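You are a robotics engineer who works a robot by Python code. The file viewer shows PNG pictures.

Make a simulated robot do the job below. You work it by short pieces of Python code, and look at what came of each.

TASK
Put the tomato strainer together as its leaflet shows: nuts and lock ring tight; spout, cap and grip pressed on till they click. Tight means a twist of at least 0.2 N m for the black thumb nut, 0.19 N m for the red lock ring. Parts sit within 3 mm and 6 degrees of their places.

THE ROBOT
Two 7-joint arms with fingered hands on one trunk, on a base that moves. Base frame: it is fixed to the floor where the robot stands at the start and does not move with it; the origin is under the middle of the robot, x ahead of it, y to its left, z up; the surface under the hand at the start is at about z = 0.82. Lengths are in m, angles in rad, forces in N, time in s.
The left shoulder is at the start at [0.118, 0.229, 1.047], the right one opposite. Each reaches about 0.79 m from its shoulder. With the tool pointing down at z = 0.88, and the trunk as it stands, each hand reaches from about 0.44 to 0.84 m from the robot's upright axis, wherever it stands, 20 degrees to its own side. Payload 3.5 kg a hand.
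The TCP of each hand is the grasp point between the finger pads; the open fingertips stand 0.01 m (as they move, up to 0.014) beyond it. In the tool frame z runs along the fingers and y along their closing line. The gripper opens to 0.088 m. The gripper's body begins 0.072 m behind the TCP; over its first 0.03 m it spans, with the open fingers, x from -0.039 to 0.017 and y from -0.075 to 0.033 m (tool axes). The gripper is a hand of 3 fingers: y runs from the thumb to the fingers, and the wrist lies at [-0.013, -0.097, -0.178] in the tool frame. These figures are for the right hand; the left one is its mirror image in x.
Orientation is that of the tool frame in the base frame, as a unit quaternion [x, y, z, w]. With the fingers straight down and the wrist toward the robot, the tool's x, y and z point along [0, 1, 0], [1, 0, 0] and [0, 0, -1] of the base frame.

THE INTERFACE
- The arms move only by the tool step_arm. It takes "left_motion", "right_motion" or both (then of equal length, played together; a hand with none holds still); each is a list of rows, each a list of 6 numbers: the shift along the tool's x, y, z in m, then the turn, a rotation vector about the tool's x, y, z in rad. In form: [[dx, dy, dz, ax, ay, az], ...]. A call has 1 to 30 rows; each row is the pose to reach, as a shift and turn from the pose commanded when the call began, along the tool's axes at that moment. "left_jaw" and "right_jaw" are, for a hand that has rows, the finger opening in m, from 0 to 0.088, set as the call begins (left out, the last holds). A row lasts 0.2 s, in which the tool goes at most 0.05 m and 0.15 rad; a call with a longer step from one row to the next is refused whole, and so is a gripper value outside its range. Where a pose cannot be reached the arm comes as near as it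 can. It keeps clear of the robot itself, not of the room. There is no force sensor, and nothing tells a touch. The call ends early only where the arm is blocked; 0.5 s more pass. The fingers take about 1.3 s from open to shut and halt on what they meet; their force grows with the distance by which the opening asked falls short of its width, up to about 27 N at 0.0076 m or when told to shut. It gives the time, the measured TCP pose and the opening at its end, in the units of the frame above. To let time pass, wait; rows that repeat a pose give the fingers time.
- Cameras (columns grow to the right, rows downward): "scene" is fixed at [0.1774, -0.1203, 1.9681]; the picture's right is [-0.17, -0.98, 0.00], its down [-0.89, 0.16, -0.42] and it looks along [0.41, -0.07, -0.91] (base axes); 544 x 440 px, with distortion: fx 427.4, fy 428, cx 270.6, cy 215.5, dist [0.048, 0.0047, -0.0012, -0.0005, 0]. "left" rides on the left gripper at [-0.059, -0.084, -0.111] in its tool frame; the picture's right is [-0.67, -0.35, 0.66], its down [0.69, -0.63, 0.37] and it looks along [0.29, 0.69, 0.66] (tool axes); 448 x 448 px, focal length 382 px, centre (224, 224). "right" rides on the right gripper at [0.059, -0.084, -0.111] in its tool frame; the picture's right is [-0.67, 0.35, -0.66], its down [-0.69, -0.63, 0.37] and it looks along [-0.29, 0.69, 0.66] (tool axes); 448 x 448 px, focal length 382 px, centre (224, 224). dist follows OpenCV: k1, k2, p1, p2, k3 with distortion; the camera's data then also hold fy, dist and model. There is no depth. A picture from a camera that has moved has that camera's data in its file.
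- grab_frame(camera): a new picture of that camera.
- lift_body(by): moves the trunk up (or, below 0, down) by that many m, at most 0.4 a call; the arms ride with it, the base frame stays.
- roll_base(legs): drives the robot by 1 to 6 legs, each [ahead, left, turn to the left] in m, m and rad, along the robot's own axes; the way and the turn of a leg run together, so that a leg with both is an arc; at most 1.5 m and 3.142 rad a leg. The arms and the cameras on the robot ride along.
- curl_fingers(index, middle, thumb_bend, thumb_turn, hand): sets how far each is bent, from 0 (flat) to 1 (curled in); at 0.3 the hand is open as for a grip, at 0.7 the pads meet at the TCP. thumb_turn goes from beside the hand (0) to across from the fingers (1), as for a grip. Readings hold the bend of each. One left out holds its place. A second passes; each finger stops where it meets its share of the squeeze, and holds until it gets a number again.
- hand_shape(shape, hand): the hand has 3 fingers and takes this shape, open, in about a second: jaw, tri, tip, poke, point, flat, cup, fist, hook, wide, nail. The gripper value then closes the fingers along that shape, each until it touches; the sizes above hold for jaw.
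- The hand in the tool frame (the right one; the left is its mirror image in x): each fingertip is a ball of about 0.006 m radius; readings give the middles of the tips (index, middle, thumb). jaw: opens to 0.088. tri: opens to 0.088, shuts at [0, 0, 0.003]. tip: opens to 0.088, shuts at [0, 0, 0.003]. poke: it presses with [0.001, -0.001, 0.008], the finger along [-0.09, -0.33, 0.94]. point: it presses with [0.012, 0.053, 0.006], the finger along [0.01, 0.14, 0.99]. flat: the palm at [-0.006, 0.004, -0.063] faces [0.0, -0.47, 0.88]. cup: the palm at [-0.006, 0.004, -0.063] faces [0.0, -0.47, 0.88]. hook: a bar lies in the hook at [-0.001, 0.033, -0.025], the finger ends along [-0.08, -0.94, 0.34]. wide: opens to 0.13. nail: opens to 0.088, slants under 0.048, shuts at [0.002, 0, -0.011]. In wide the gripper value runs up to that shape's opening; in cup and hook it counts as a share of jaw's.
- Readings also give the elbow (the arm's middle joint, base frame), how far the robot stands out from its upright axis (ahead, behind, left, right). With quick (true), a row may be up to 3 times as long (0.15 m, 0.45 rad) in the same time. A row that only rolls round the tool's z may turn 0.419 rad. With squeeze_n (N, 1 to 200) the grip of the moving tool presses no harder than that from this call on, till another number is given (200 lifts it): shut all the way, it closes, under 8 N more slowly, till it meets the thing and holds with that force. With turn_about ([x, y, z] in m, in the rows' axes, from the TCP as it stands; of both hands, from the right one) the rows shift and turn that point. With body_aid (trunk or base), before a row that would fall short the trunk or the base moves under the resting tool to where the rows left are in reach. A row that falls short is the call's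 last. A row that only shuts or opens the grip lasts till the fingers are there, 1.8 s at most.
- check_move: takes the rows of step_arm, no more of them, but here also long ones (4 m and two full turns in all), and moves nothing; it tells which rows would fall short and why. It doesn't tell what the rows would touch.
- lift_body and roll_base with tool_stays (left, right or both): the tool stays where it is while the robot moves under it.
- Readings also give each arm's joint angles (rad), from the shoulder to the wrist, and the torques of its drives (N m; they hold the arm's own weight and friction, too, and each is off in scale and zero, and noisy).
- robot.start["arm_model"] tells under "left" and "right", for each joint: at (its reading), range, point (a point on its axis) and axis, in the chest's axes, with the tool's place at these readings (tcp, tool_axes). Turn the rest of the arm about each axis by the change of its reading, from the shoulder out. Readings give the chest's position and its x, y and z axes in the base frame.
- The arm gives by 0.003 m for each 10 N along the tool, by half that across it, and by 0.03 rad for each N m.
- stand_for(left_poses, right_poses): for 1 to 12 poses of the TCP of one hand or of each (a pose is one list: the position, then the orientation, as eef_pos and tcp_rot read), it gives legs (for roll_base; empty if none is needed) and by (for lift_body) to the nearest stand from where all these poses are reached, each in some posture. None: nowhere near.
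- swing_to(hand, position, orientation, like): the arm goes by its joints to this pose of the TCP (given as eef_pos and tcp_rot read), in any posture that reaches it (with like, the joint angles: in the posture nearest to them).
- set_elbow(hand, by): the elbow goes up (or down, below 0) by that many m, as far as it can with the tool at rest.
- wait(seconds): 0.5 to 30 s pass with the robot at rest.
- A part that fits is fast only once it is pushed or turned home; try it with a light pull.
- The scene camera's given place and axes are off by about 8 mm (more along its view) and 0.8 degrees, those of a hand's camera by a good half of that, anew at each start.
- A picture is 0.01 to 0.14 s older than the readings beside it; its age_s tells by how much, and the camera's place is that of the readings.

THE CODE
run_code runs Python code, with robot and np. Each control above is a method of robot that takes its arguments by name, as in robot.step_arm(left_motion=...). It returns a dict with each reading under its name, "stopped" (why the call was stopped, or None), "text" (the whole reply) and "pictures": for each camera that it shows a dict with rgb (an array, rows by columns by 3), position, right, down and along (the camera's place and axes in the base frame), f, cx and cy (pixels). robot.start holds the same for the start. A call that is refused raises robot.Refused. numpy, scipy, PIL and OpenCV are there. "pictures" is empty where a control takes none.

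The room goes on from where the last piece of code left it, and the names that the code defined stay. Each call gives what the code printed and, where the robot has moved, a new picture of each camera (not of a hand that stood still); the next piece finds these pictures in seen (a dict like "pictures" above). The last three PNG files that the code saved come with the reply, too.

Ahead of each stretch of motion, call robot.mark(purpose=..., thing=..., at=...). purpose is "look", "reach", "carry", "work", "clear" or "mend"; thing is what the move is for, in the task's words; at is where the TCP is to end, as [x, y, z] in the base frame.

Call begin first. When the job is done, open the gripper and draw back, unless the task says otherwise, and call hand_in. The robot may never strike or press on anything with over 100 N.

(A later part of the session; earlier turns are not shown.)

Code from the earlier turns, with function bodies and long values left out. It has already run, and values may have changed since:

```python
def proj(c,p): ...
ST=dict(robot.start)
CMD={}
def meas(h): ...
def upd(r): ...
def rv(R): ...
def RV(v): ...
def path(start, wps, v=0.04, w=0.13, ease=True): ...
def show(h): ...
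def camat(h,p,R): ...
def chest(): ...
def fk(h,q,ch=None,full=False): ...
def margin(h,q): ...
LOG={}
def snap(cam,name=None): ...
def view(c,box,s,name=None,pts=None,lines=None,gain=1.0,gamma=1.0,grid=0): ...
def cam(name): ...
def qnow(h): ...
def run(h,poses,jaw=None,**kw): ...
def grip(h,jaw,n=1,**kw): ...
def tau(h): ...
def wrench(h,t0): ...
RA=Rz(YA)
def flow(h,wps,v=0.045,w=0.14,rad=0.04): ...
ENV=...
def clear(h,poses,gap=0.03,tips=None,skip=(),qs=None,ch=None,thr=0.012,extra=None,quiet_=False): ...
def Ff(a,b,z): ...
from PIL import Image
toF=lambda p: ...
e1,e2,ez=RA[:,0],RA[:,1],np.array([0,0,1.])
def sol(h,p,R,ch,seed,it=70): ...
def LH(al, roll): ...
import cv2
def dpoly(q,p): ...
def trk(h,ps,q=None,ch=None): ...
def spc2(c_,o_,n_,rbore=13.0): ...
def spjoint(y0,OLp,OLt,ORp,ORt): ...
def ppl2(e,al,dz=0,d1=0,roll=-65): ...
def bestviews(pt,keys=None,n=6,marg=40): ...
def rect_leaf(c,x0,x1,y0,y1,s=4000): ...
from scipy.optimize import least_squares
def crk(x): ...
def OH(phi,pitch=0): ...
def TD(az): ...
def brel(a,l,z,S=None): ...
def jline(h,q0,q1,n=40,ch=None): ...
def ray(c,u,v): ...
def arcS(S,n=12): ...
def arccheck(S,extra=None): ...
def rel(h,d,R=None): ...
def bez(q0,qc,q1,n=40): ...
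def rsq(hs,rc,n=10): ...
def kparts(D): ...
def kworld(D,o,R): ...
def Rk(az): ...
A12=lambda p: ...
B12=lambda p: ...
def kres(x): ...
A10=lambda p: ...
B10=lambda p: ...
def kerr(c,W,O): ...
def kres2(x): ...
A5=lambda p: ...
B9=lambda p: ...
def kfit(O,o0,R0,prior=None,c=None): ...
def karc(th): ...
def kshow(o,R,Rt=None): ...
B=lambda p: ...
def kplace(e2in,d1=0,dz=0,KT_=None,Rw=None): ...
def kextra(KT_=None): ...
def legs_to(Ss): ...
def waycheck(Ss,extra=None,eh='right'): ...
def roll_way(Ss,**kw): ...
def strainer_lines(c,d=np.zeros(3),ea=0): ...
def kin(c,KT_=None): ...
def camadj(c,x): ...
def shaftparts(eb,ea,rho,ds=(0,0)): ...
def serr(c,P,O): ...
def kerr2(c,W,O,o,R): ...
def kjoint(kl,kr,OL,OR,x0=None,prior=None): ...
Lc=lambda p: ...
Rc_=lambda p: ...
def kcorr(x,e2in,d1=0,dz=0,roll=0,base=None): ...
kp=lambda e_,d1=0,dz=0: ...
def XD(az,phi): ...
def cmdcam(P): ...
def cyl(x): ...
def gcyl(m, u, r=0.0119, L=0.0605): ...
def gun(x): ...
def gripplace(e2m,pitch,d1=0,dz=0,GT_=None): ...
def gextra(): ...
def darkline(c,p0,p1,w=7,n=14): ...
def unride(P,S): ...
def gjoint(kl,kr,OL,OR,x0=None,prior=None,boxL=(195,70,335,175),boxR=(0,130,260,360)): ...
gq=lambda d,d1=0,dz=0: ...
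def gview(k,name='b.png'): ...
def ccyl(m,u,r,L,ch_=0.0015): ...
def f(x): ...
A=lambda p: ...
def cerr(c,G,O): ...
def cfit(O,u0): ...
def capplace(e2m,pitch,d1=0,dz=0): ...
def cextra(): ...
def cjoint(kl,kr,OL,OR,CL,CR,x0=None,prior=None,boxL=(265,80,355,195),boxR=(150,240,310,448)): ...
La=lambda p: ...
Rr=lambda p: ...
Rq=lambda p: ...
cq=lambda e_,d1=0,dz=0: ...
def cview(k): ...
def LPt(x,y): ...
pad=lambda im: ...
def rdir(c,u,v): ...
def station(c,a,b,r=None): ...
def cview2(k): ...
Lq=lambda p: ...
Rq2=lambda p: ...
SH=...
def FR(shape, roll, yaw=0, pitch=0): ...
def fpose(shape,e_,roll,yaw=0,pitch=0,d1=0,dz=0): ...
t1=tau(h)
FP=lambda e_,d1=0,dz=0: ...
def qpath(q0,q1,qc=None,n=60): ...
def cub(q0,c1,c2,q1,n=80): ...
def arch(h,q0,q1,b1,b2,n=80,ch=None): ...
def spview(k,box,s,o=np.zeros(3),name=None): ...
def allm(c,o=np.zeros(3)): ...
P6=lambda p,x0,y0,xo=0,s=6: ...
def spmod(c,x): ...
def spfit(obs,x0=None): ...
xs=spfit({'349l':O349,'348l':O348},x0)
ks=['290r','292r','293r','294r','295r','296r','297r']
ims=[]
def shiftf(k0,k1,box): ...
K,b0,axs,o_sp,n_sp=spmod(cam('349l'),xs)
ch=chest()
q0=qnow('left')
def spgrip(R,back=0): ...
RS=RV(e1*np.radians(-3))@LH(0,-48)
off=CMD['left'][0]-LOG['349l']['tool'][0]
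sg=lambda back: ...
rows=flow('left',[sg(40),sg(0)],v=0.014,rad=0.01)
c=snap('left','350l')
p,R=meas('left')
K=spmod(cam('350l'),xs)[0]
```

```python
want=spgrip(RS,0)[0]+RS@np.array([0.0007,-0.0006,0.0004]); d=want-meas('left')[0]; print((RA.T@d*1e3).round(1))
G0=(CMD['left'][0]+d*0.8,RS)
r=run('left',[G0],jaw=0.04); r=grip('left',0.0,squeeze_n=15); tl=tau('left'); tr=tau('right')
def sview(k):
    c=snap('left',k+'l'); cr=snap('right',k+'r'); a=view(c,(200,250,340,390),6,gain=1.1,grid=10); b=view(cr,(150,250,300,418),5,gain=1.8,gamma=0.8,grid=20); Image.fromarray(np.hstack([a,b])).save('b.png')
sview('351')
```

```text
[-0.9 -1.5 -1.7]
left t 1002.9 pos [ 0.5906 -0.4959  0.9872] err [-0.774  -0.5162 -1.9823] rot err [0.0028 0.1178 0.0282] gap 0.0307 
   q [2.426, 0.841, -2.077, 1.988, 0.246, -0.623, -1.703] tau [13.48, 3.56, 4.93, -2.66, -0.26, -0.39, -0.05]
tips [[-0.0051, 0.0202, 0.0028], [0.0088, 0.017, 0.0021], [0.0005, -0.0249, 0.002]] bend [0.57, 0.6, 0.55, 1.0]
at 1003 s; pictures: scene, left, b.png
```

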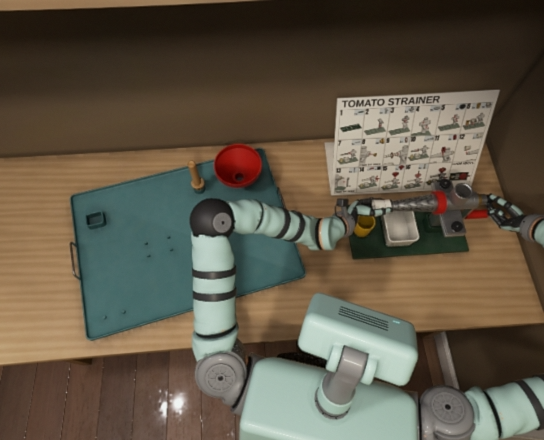

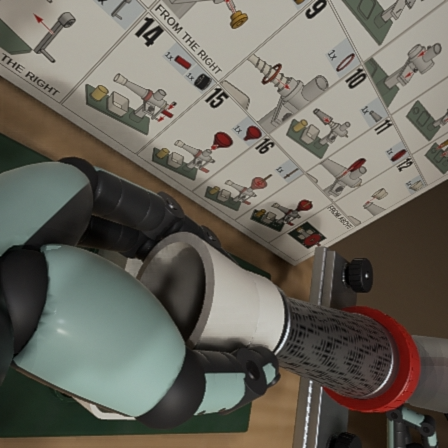

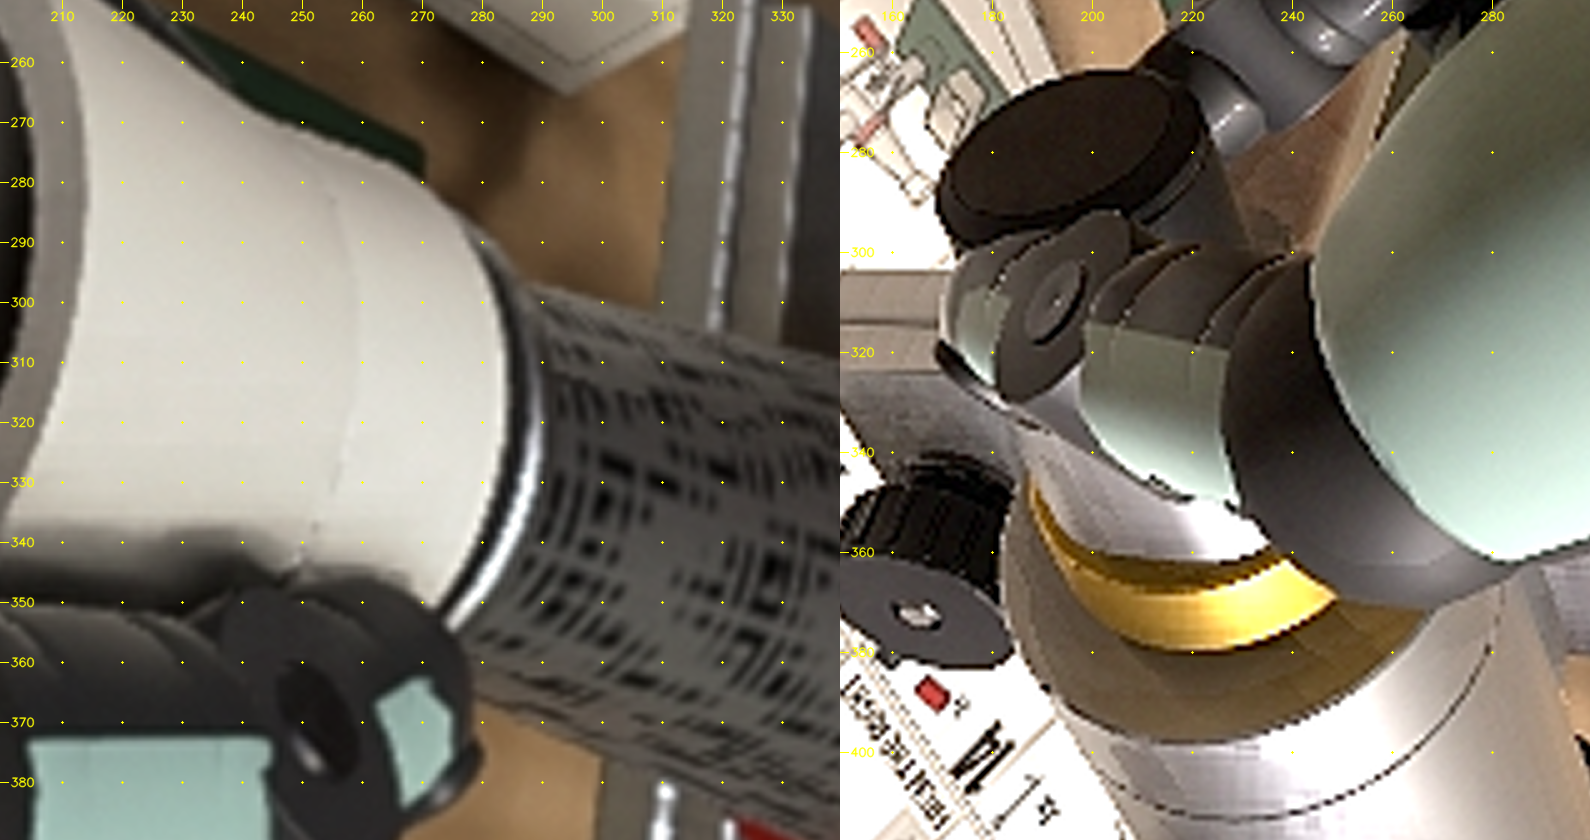

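```python
ims=[]
for k in ['342r','344r','345r','349r','350r','351r']:
    print(k,(LOG[k]['tips']*1e3).round(1).tolist(),toF(LOG[k]['tool'][0]).round(1))
    im=view(LOG[k],(155,250,265,390),4.8,gain=2.2,gamma=0.75,grid=20); cv2.putText(im,k,(400,660),0,0.9,(255,255,0),2); ims.append(im)
Image.fromarray(np.vstack([np.hstack(ims[:3]),np.hstack(ims[3:])])).save('a.png')
print(ST['right_bend'],ST['right_finger_gap'])
```

```text
342r [[1.6, 12.0, 3.1], [-7.0, -2.6, -50.0], [2.4, -14.2, 1.9]] [  -4.2 -103.3   30.4]
344r [[1.6, 12.0, 3.1], [-7.0, -2.6, -50.0], [3.7, -14.2, 2.6]] [ -4.2 -97.1  32. ]
345r [[1.1, 9.6, 3.2], [-7.0, -2.6, -50.0], [3.0, -12.7, 1.9]] [ -4.3 -88.4  31.2]
349r [[0.8, 9.9, 3.1], [-7.0, -2.6, -50.0], [1.3, -13.1, 2.8]] [ -4.2 -88.3  31.3]
350r [[0.8, 9.9, 3.1], [-7.0, -2.6, -50.0], [0.5, -11.9, 1.9]] [ -4.2 -88.3  31.3]
351r [[0.7, 8.6, 3.0], [-7.0, -2.6, -50.0], [3.8, -10.5, 2.1]] [ -4.3 -88.3  31.2]
[0.67, 1.0, 0.65, 1.0] 0.0101
at 1003 s; pictures: a.png
```

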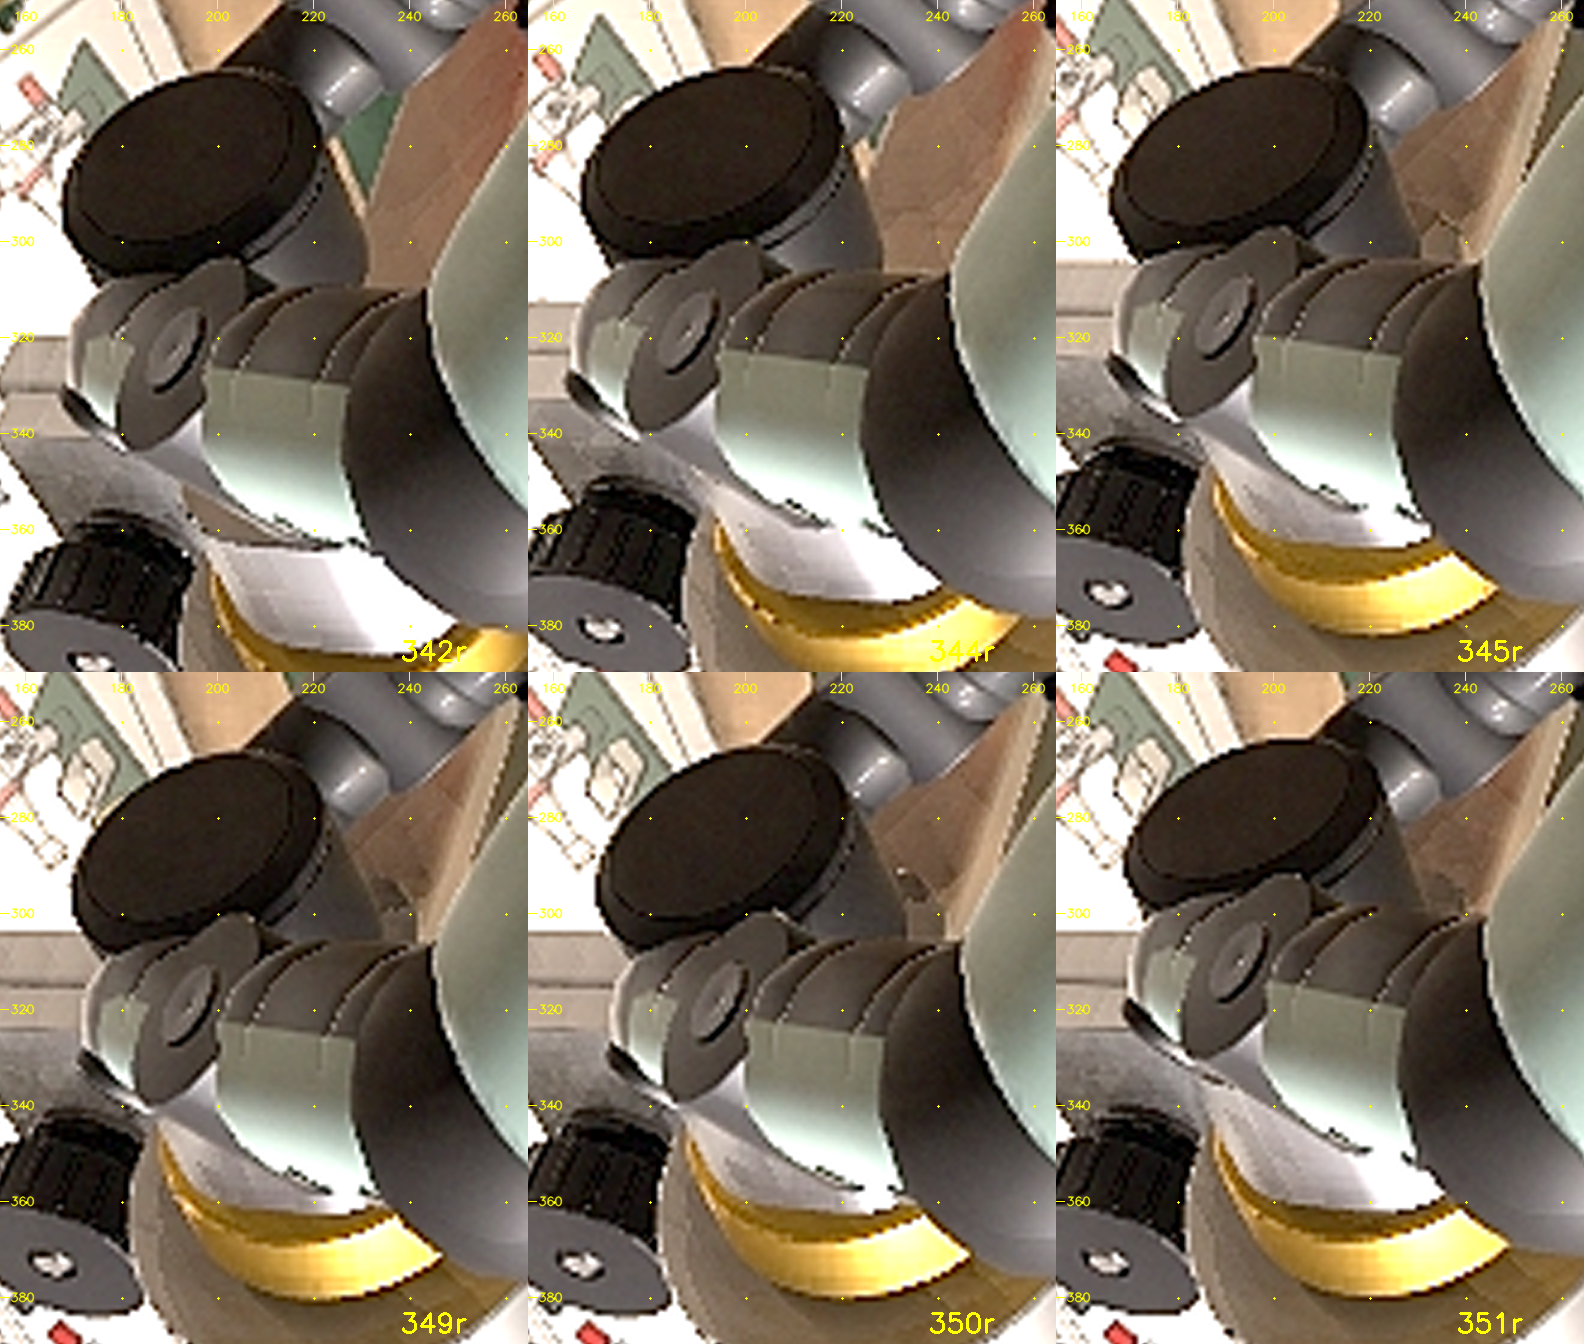

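```python
r=grip('right',0.0,squeeze_n=8)
print('left tips',ST['left_fingertips'])
tl=tau('left')
sp=lambda d,dz=0,pitch=0:(G0[0]-e2*d*1e-3+ez*dz*1e-3,RV(e1*np.radians(pitch))@RS)
r=run('left',path(CMD['left'],[sp(6,1.5,2)],v=0.002)); show('left'); print('F',(wrench('left',tl)[:3]@RA).round(1),ST['left_fingertips'])
sview('352')
```

```text
right t 1003.9 pos [ 0.5585 -0.756   0.9883] err [ 0.4916 -0.404  -1.5054] rot err [ 0.0727 -0.0179  0.0239] gap 0.0085 
   q [1.525, 1.6, -1.059, 1.539, -1.251, 1.066, -0.843] tau [7.53, 7.47, 5.2, -0.01, 0.14, -0.42, -0.03]
tips [[0.0016, 0.0083, 0.003], [-0.007, -0.0026, -0.05], [0.0, -0.0122, 0.0016]] bend [0.67, 1.0, 0.65, 1.0]
left tips [[-0.0055, 0.0176, 0.0041], [0.0098, 0.0149, 0.0035], [-0.0004, -0.0228, 0.0029]]
left t 1005.4 pos [ 0.5909 -0.5007  0.987 ] err [ 0.1792  0.6482 -3.6823] rot err [-0.1492  0.4514  0.3124] gap 0.0243 
   q [2.47, 0.812, -2.108, 1.965, 0.29, -0.585, -1.724] tau [13.79, 2.16, 5.46, -2.74, -0.46, -0.39, -0.04]
F [-1.   5.   1.2] [[-0.0051, 0.0188, 0.0037], [0.0098, 0.0149, 0.0035], [-0.0001, -0.0221, 0.0019]]
at 1006 s; pictures: scene, left, b.png
```

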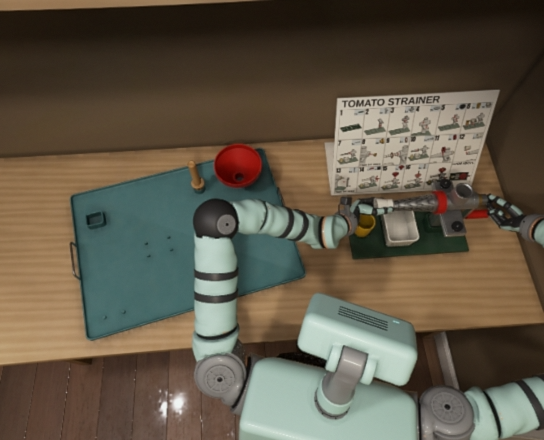

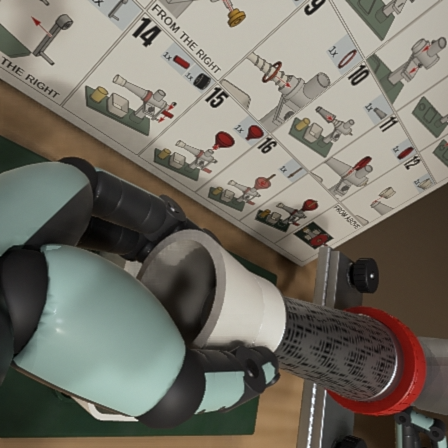

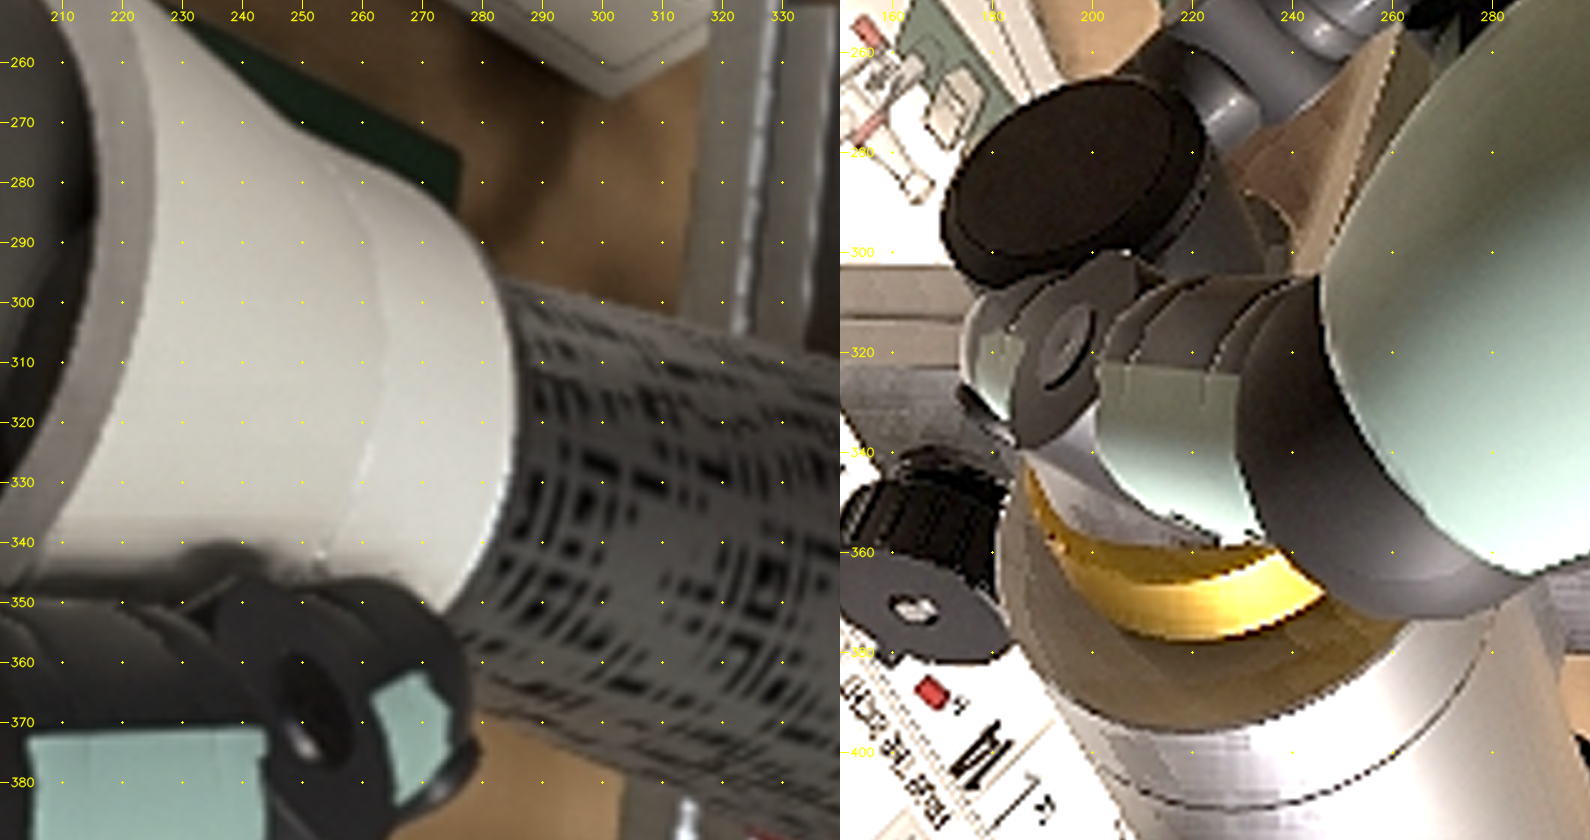

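```python
robot.mark(purpose='work',thing='spout',at=sp(12,3,2)[0].round(4).tolist())
r=run('left',path(CMD['left'],[sp(12,3.5,2)],v=0.002)); show('left'); print('F',(wrench('left',tl)[:3]@RA).round(1),ST['left_fingertips'],'FR',(wrench('right',t1)[:3]@RA).round(1))
sview('353'); import shutil; shutil.copy('b.png','a.png')
r=run('left',path(CMD['left'],[sp(2.5,1.0,2)],v=0.003)); show('left'); print('F',(wrench('left',tl)[:3]@RA).round(1),ST['left_fingertips'])
sview('354')
```

```text
left t 1006.9 pos [ 0.5905 -0.5056  0.9898] err [ 0.4324  1.7125 -2.8823] rot err [-0.1492  0.4514  0.3124] gap 0.0217 
   q [2.48, 0.794, -2.108, 1.951, 0.305, -0.581, -1.724] tau [14.1, 2.69, 7.0, -3.65, -0.78, -0.39, -0.08]
F [-2.7  7.8 -0.7] [[-0.0055, 0.0153, 0.0029], [0.009, 0.0138, 0.003], [0.0002, -0.0182, 0.0018]] FR [ 0.4  1.6 -1. ]
left t 1008.1 pos [ 0.5897 -0.5006  0.9881] err [-1.4019 -2.731  -2.0823] rot err [-0.1308  0.3412  0.0565] gap 0.0188 
   q [2.47, 0.817, -2.107, 1.972, 0.286, -0.588, -1.723] tau [12.81, 5.07, 4.16, -2.66, -0.23, -0.54, -0.03]
F [-1.1 -3.8 -0.2] [[-0.0044, 0.0155, 0.0027], [0.009, 0.0137, 0.0039], [0.0002, -0.0182, 0.0018]]
at 1008 s; pictures: scene, left, a.png, b.png
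```

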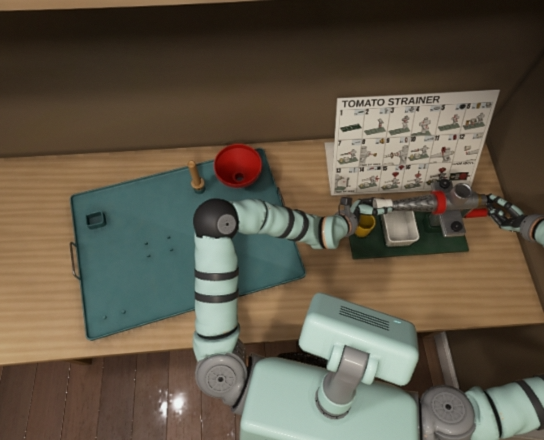

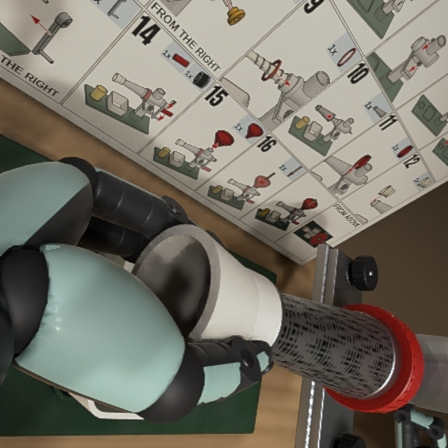

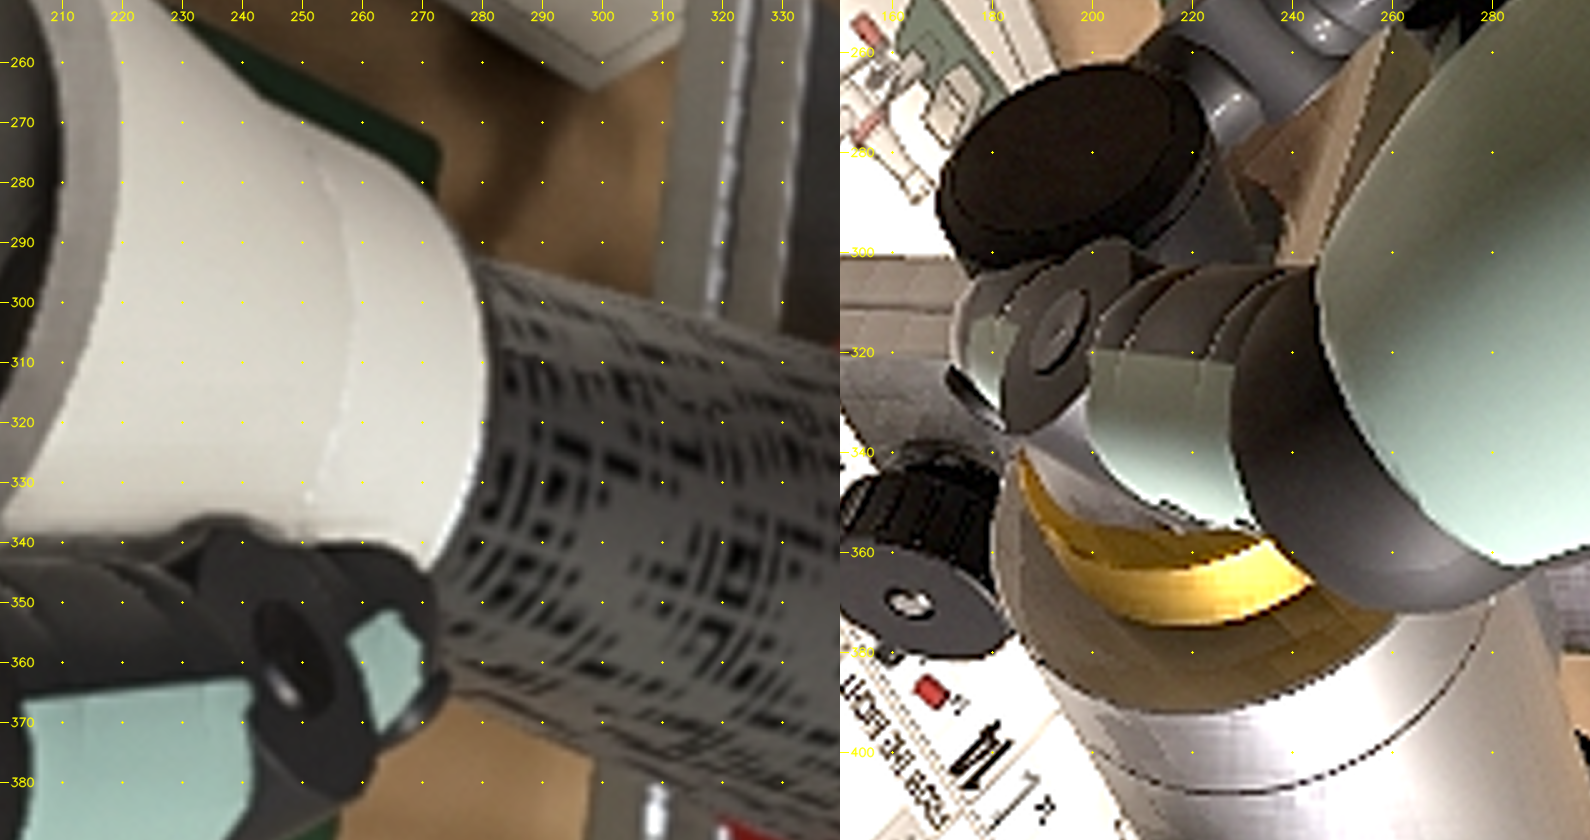

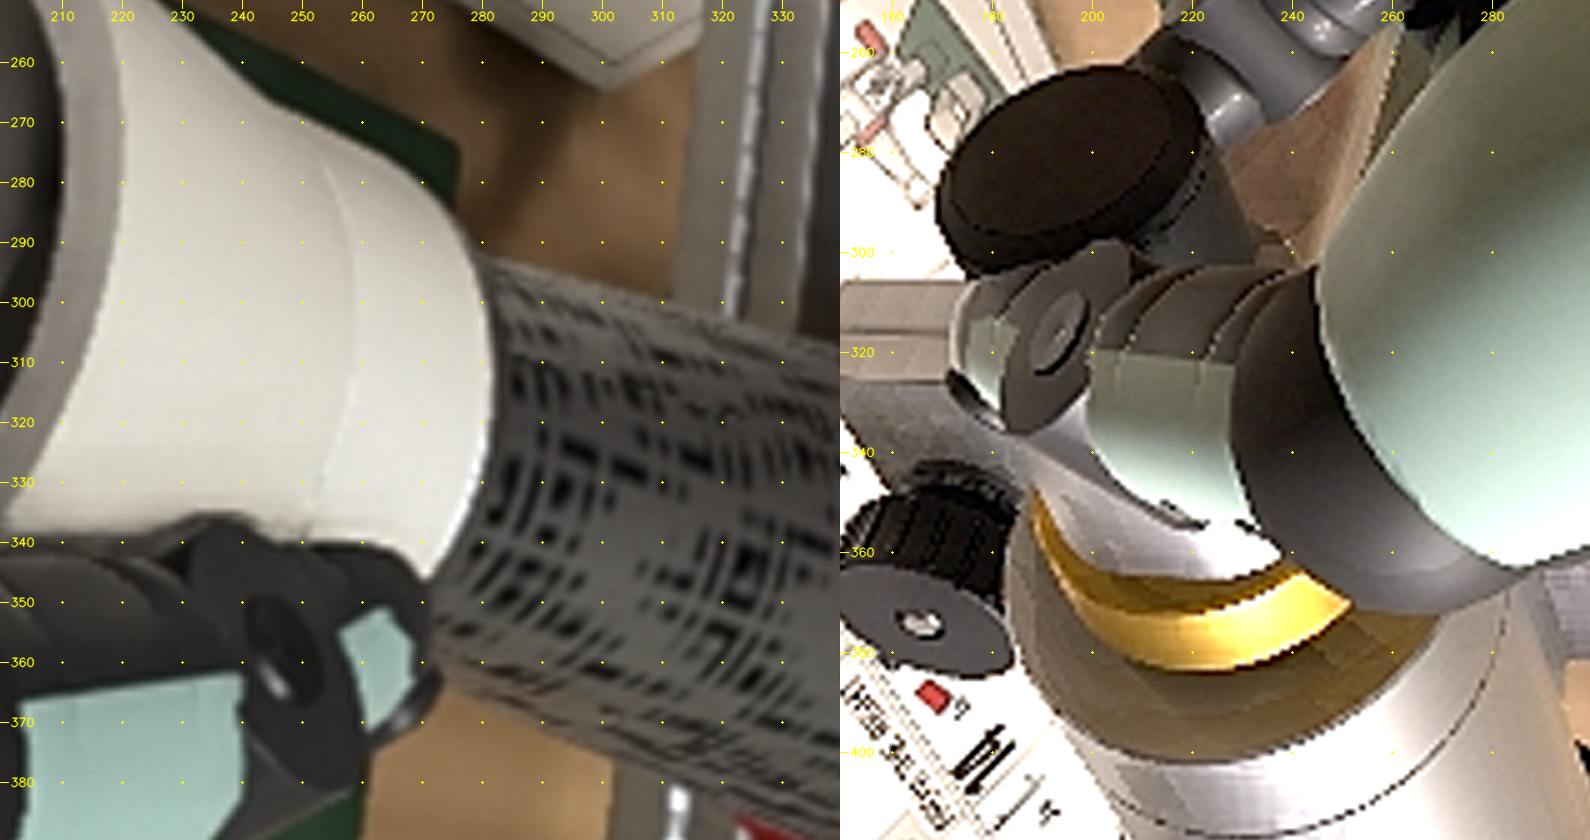

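```python
robot.mark(purpose='clear',thing='spout',at=sp(6.8,1.5,2)[0].round(4).tolist())
r=run('left',path(CMD['left'],[sp(6.8,1.5,2)],v=0.0025)); print('F',(wrench('left',tl)[:3]@RA).round(1))
r=grip('left',0.064); print('F',(wrench('left',tl)[:3]@RA).round(1))
sview('355'); show('right'); print(ST['right_fingertips'])
```

```text
F [-2.8  3.8  0.4]
left t 1010.6 pos [ 0.5895 -0.5018  0.9875] err [-1.1337  0.3434 -3.1823] rot err [-0.1965  0.3461  0.2044] gap 0.0637 
   q [2.47, 0.806, -2.105, 1.963, 0.29, -0.588, -1.723] tau [12.78, 3.63, 4.5, -2.85, -0.26, -0.39, -0.03]
tips [[-0.0042, 0.0371, 0.0037], [0.01, 0.0375, 0.0042], [0.0003, -0.0391, 0.0026]] bend [0.41, 0.41, 0.42, 0.99]
F [-2.1  1.2  1.2]
right t 1010.6 pos [ 0.5602 -0.7563  0.9887] err [ 2.1916 -0.704  -1.1054] rot err [ 0.0727 -0.0179  0.0239] gap 0.0115 
   q [1.525, 1.6, -1.059, 1.539, -1.251, 1.066, -0.843] tau [7.7, 8.41, 5.13, -0.45, 0.15, -0.37, -0.07]
[[0.001, 0.0096, 0.0027], [-0.007, -0.0026, -0.05], [0.0022, -0.0104, 0.0014]]
at 1011 s; pictures: scene, left, b.png
```

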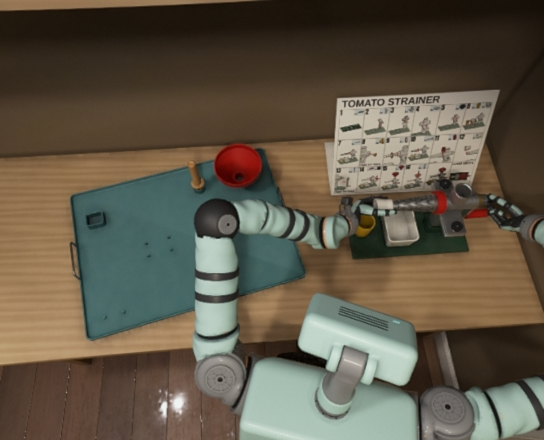

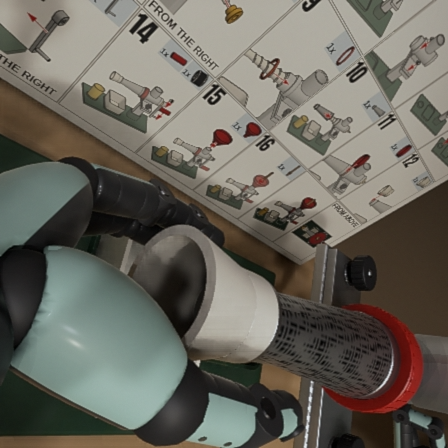

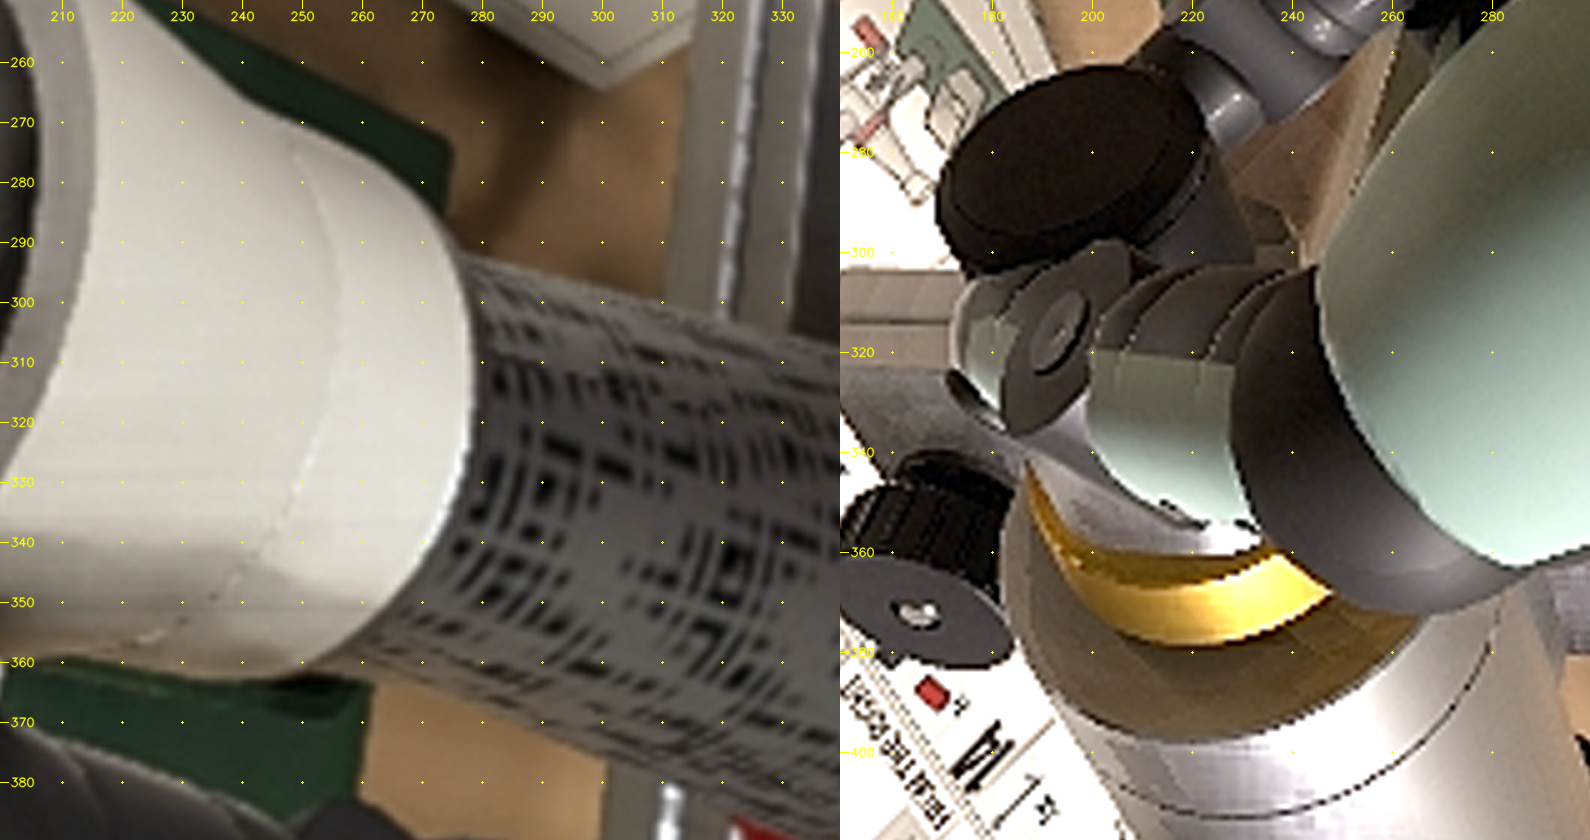

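```python
SH['point']=(np.array([-0.005,0.049,0.002])+0.006*np.array([0,0.2,0.98]),np.array([0.0,0.2,0.98]))
FP=lambda e_,d1=0,dz=0:fpose('point',e_,-45,10,0,d1-1.0,dz-1.3)
offL=CMD['left'][0]-meas('left')[0]; print(offL*1e3, off*1e3)
offL=np.array([0.0005,0.0005,0.0026])
FPc=lambda e_,d1=0,dz=0:(FP(e_,d1,dz)[0]+offL,FP(e_,d1,dz)[1])
robot.mark(purpose='reach',thing='auger',at=FPc(210)[0].round(4).tolist())
p,R=CMD['left']; rows=flow('left',[(p+e2*0.05,R),FPc(222),FPc(213)],v=0.016,rad=0.015)
ENV['spout']=('c',Ff(-1,160,31.7),Ff(-1,199.5,31.2),0.0175,0.0224)
clear('left',rows,gap=0.064,skip=('auger',)); trk('left',rows)
r=run('left',rows); show('left')
r=upd(robot.curl_fingers(index=0.3,middle=1.0,thumb_bend=0.35,hand='left')); print(ST['left_fingertips'],ST['left_bend'])
c=snap('left','356l'); snap('right','356r')
view(c,(170,160,320,310),6,'a.png',gain=0.95,gamma=1.3,grid=10,pts=proj(cam('356l'),c['tips']@c['tool'][1].T+c['tool'][0]))
```

```text
[ 1.1337 -0.3434  3.1823] [0.2849 1.334  3.1474]
clear: [(8.5, 'spout', 0, 'thumbtip')]
trk n 8 maxerr 0.0 min margin 0.24 max dq 0.08 end [ 2.22  1.1  -1.73  2.26  0.51 -0.81 -1.98]
left t 1012.9 pos [ 0.5542 -0.4405  1.0182] err [-2.7115  0.3694 -3.2302] rot err [ 0.2668 -0.1503  0.1082] gap 0.0634 
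   q [2.487, 1.028, -2.056, 2.26, 0.29, -0.77, -1.632] tau [10.84, 2.24, 4.58, -2.09, -0.41, -0.32, -0.08]
[[-0.0046, 0.049, 0.0008], [0.0092, 0.0058, -0.0048], [0.0004, -0.0455, 0.0031]] [0.31, 0.73, 0.33, 0.99]
at 1014 s; pictures: scene, left, a.png
```

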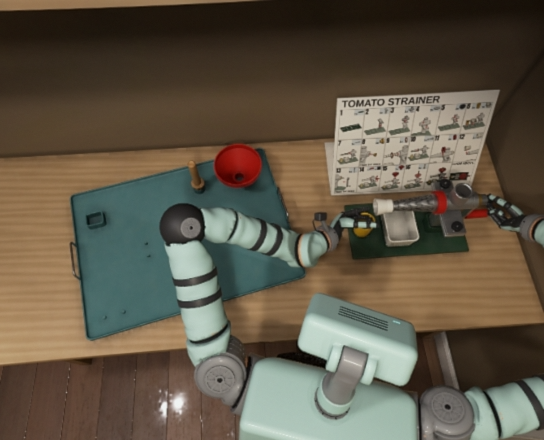

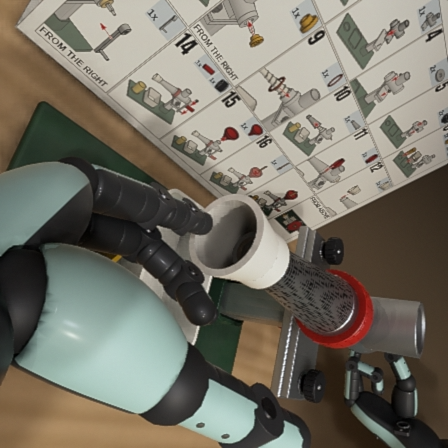

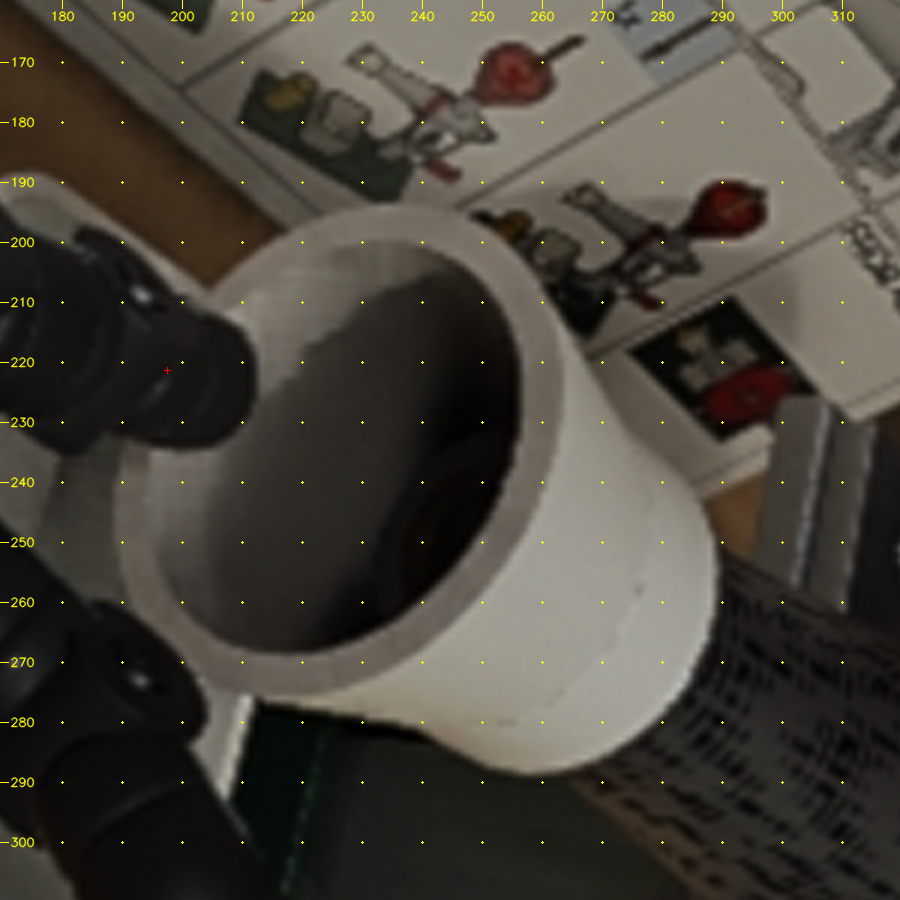

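```python
c=snap('left','357l'); print(ST['t'],ST['left_fingertips'],ST['left_bend'])
O356={k:P6(v,170,160) for k,v in dict(top=[(385,203),(460,217),(520,265),(556,340),(563,410),(545,505),(495,590),(420,660),(350,688),(290,697),(215,680),(150,625),(118,550),(115,480),(215,290),(300,225)],
 inn=[(385,240),(450,258),(500,310),(521,380),(517,450),(485,530),(430,597),(360,640),(290,654),(225,638),(175,590),(152,520),(152,470),(260,290),(320,253)],
 cone=[(570,335),(595,385),(625,430),(280,703),(350,715),(415,727)],neck=[(660,462),(690,495),(715,545),(718,600),(700,670),(660,725),(600,762),(535,775),(480,760),(450,745)],gr=[(640,590),(590,675),(550,705),(505,722),(648,520)],
 scr=[(730,562),(810,600),(890,635),(600,785),(660,835),(720,888)]).items()}
x0=np.zeros(16); x0[1]=0.3
def spfit1(k,O,x0):
    c=cam(k)
    def f(x):
        K=spmod(c,x)[0]; return np.r_[np.concatenate([dpoly(K[n],p) for n,p in O.items()]),(x[8:10]-[0.5,-0.8])*1.5,x[[0,2]]*2,(x[1]-0.3)*3]
    r=least_squares(f,x0[:10],loss='soft_l1',f_scale=0.6); x=r.x; sd=np.sqrt(np.diag(np.linalg.inv(r.jac.T@r.jac)))*0.4
    print('rms %.2f'%r.fun.std(),'spout axis',x[3:5].round(1),sd[3:5].round(1),'bead off',x[5:8].round(1),sd[5:8].round(1),'screen axis',x[8:10].round(1)); return x
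x1=spfit1('356l',O356,x0); K,b0,axs,o_sp,n_sp=spmod(cam('356l'),x1)
p,R=LOG['357l']['tool']; tipw=LOG['357l']['tips'][0]@R.T+p; bore=b0+axs*0.014
print('tip centre',toF(tipw).round(1),'bore',toF(bore).round(1),'rim',toF(o_sp+n_sp*0.0406).round(1))
view(c,(170,160,320,310),6,'a.png',gain=3.0,gamma=0.8,lines=[(v,0 if n in('top','inn','cone','neck','gr') else 1) for n,v in K.items() if n in('top','bore','neck')],pts=proj(cam('357l'),tipw))
```

```text
1014.2 [[-0.0046, 0.049, 0.0008], [0.0092, 0.0058, -0.0048], [0.0004, -0.0455, 0.0031]] [0.31, 0.73, 0.33, 0.99]
rms 0.64 spout axis [ 0.4 -0.1] [0.2 0.2] bead off [-2.   1.1 -1.9] [0.2 0.3 0.3] screen axis [ 0.2 -1.1]
tip centre [ -4.5 220.9  30.7] bore [ -2.  172.6  30.9] rim [ -1.9 199.5  30.9]
at 1014 s; pictures: a.png
```

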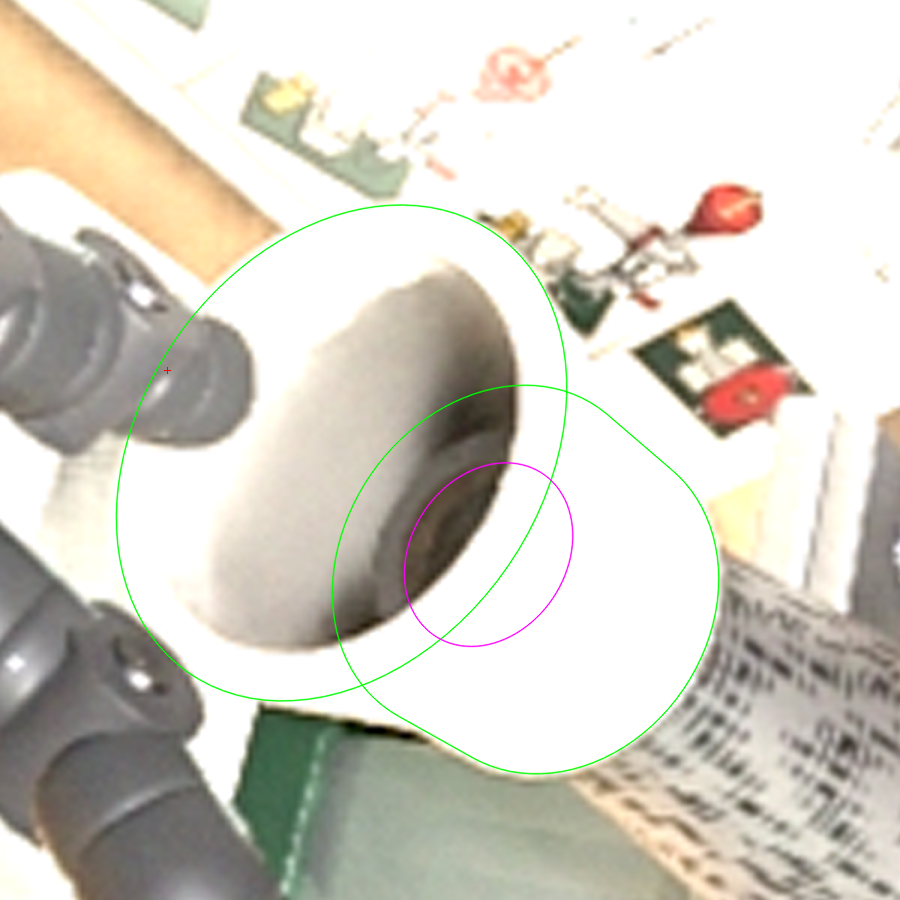

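```python
r=upd(robot.curl_fingers(middle=1.0,hand='left')); print(ST['t'],ST['left_fingertips'],ST['left_bend']); print(r['text'][:300])
c=snap('left','358l'); view(c,(0,100,340,448),2.6,'a.png',gain=1.4,grid=20)
```

```text
1015.5 [[-0.0046, 0.049, 0.0008], [0.0097, -0.0166, -0.0307], [0.0004, -0.0455, 0.0031]] [0.3, 0.9, 0.33, 0.99]
t: 1015.5
left_eef_pos: [0.5543, -0.4405, 1.0182]
left_tcp_rot: [-0.278, -0.595, 0.705, -0.266]
left_finger_gap: 0.0796
left_shape: fingers
left_bend: [0.3, 0.9, 0.33, 0.99]
left_fingertips: [[-0.0046, 0.049, 0.0008], [0.0097, -0.0166, -0.0307], [0.0004, -0.0455, 0.0031]]
left_joint angles: [2.487,
at 1015 s; pictures: scene, a.png
```

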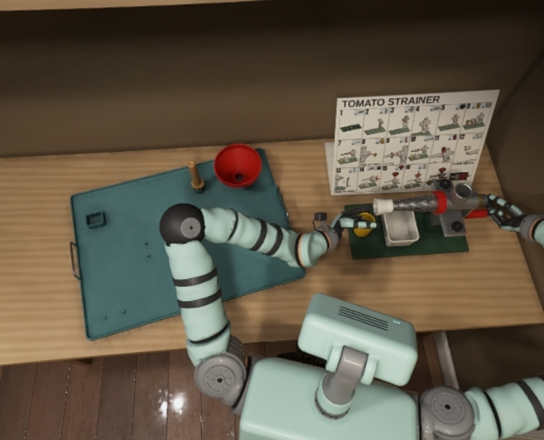

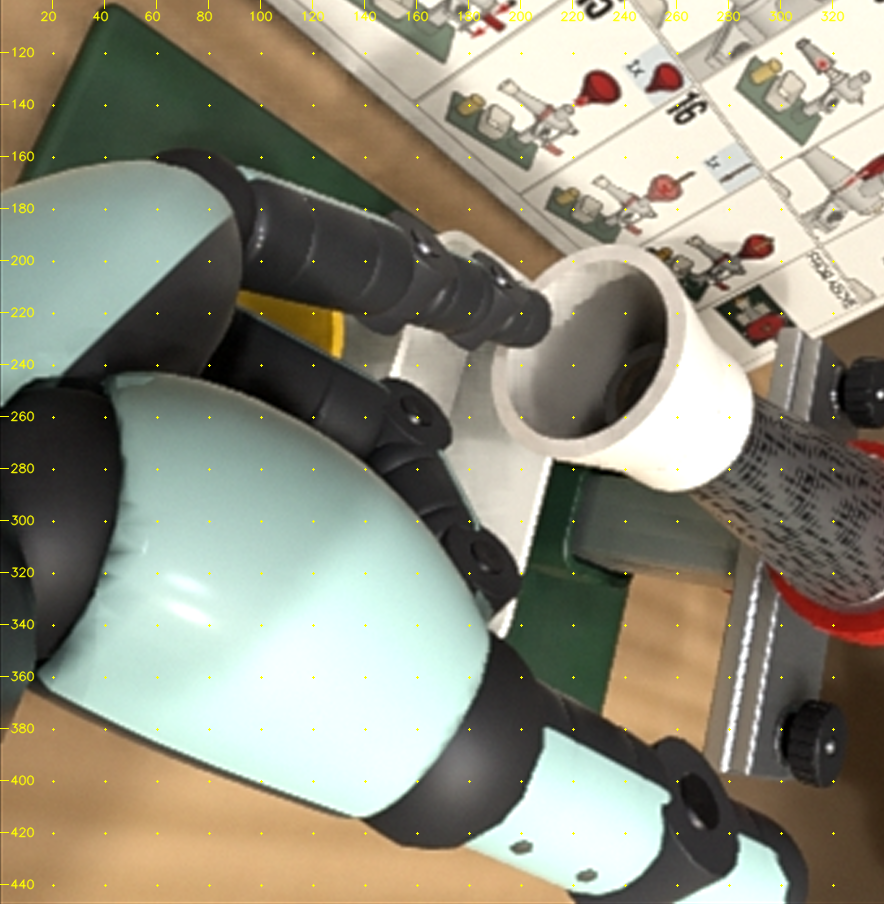

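```python
c=cam('358l'); p,R=LOG['358l']['tool']
def onx(u,v,x):
    d=R.T@rdir(c,u,v); o=R.T@(np.array(c['position'])-p); return o+d*(x-o[0])/d[0]
J=dict(iPIP=onx(163,193,-0.0135)+[0.0075,0,0],iDIP=onx(193,208,-0.012)+[0.0065,0,0],mPIP=onx(160,260,0.003)+[0.0075,0,0],mDIP=onx(187,313,0.0035)+[0.0065,0,0])
print({k:(v*1e3).round(1).tolist() for k,v in J.items()})
tipT_=np.array(ST['left_fingertips'])[0]
dL=bore-(tipT_@R.T+p); print('to bore',(RA.T@dL*1e3).round(1))
F0=(CMD['left'][0]+dL+e2*0.006,CMD['left'][1])   # ball's front at the plane of the screen's end
fq=lambda d,d1=0,dz=0:(F0[0]-e2*d*1e-3+e1*d1*1e-3+ez*dz*1e-3,F0[1])
for k,v in J.items():
    w=v@R.T+p+dL+e2*0.006-e2*0.005; f_=RA.T@(w-bore)*1e3; print(k,'e2 from rim %.1f'%(f_[1]-26.9),'radial %.1f'%np.hypot(f_[0],f_[2]),f_.round(1))
```

```text
{'iPIP': [-6.0, 38.0, -30.6], 'iDIP': [-5.5, 42.7, -11.3], 'mPIP': [10.5, 20.0, -24.4], 'mDIP': [10.0, -2.9, -19.2]}
to bore [  2.5 -48.3   0.2]
iPIP e2 from rim 6.2 radial 9.0 [-7.9 33.1  4.3]
iDIP e2 from rim -13.3 radial 5.4 [-4.3 13.6  3.3]
mPIP e2 from rim -0.7 radial 32.7 [-32.1  26.2   5.9]
mDIP e2 from rim -4.1 radial 53.2 [-48.1  22.8  22.8]
at 1015 s; pictures: none, as the robot has not moved
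```

```python
F0=(F0[0]-R@np.array([-0.0006,-0.0003,0.0012]),F0[1])
robot.mark(purpose='work',thing='auger',at=fq(4)[0].round(4).tolist())
r=run('left',path(CMD['left'],[fq(-32),fq(-4)],v=0.012)); tl=tau('left'); tr=tau('right'); print(ST['left_fingertips'],ST['left_bend'])
def fview(k):
    c=snap('left',k+'l'); cr=snap('right',k+'r'); a=view(c,(100,150,280,318),5,gain=1.4,gamma=0.8,grid=20); b=view(cr,(150,250,300,418),5,gain=1.9,gamma=0.8,grid=20); Image.fromarray(np.hstack([a,b])).save('b.png')
    print(k,'FL',(wrench('left',tl)[:3]@RA).round(1),'FR',(wrench('right',tr)[:3]@RA).round(1),'tipL',(np.array(ST['left_fingertips'][0])*1e3).round(1),'tipsR',(np.array(ST['right_fingertips'])[[0,2]]*1e3).round(1).tolist(),toF(meas('left')[0]).round(1),toF(meas('right')[0]).round(1))
fview('359'); shutil.copy('b.png','a.png')
r=run('left',path(CMD['left'],[fq(4)],v=0.002)); fview('360')
```

```text
[[-0.0046, 0.049, 0.0008], [0.0083, -0.0098, -0.0446], [0.0004, -0.0455, 0.0031]] [0.3, 0.97, 0.33, 0.99]
359 FL [0. 0. 0.] FR [0. 0. 0.] tipL [-4.6 49.   0.8] tipsR [[1.0, 9.6, 2.7], [0.9, -11.6, 1.8]] [-38.9 186.   60.9] [ -2.8 -88.4  31.8]
360 FL [-0.6  6.9  1.1] FR [ 0.4 -1.5 -0.1] tipL [-3.7 48.1  2.9] tipsR [[1.0, 9.6, 2.7], [1.1, -10.6, 2.0]] [-39.2 180.6  62.3] [ -4.5 -89.1  32.8]
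at 1018 s; pictures: scene, left, a.png, b.png
```

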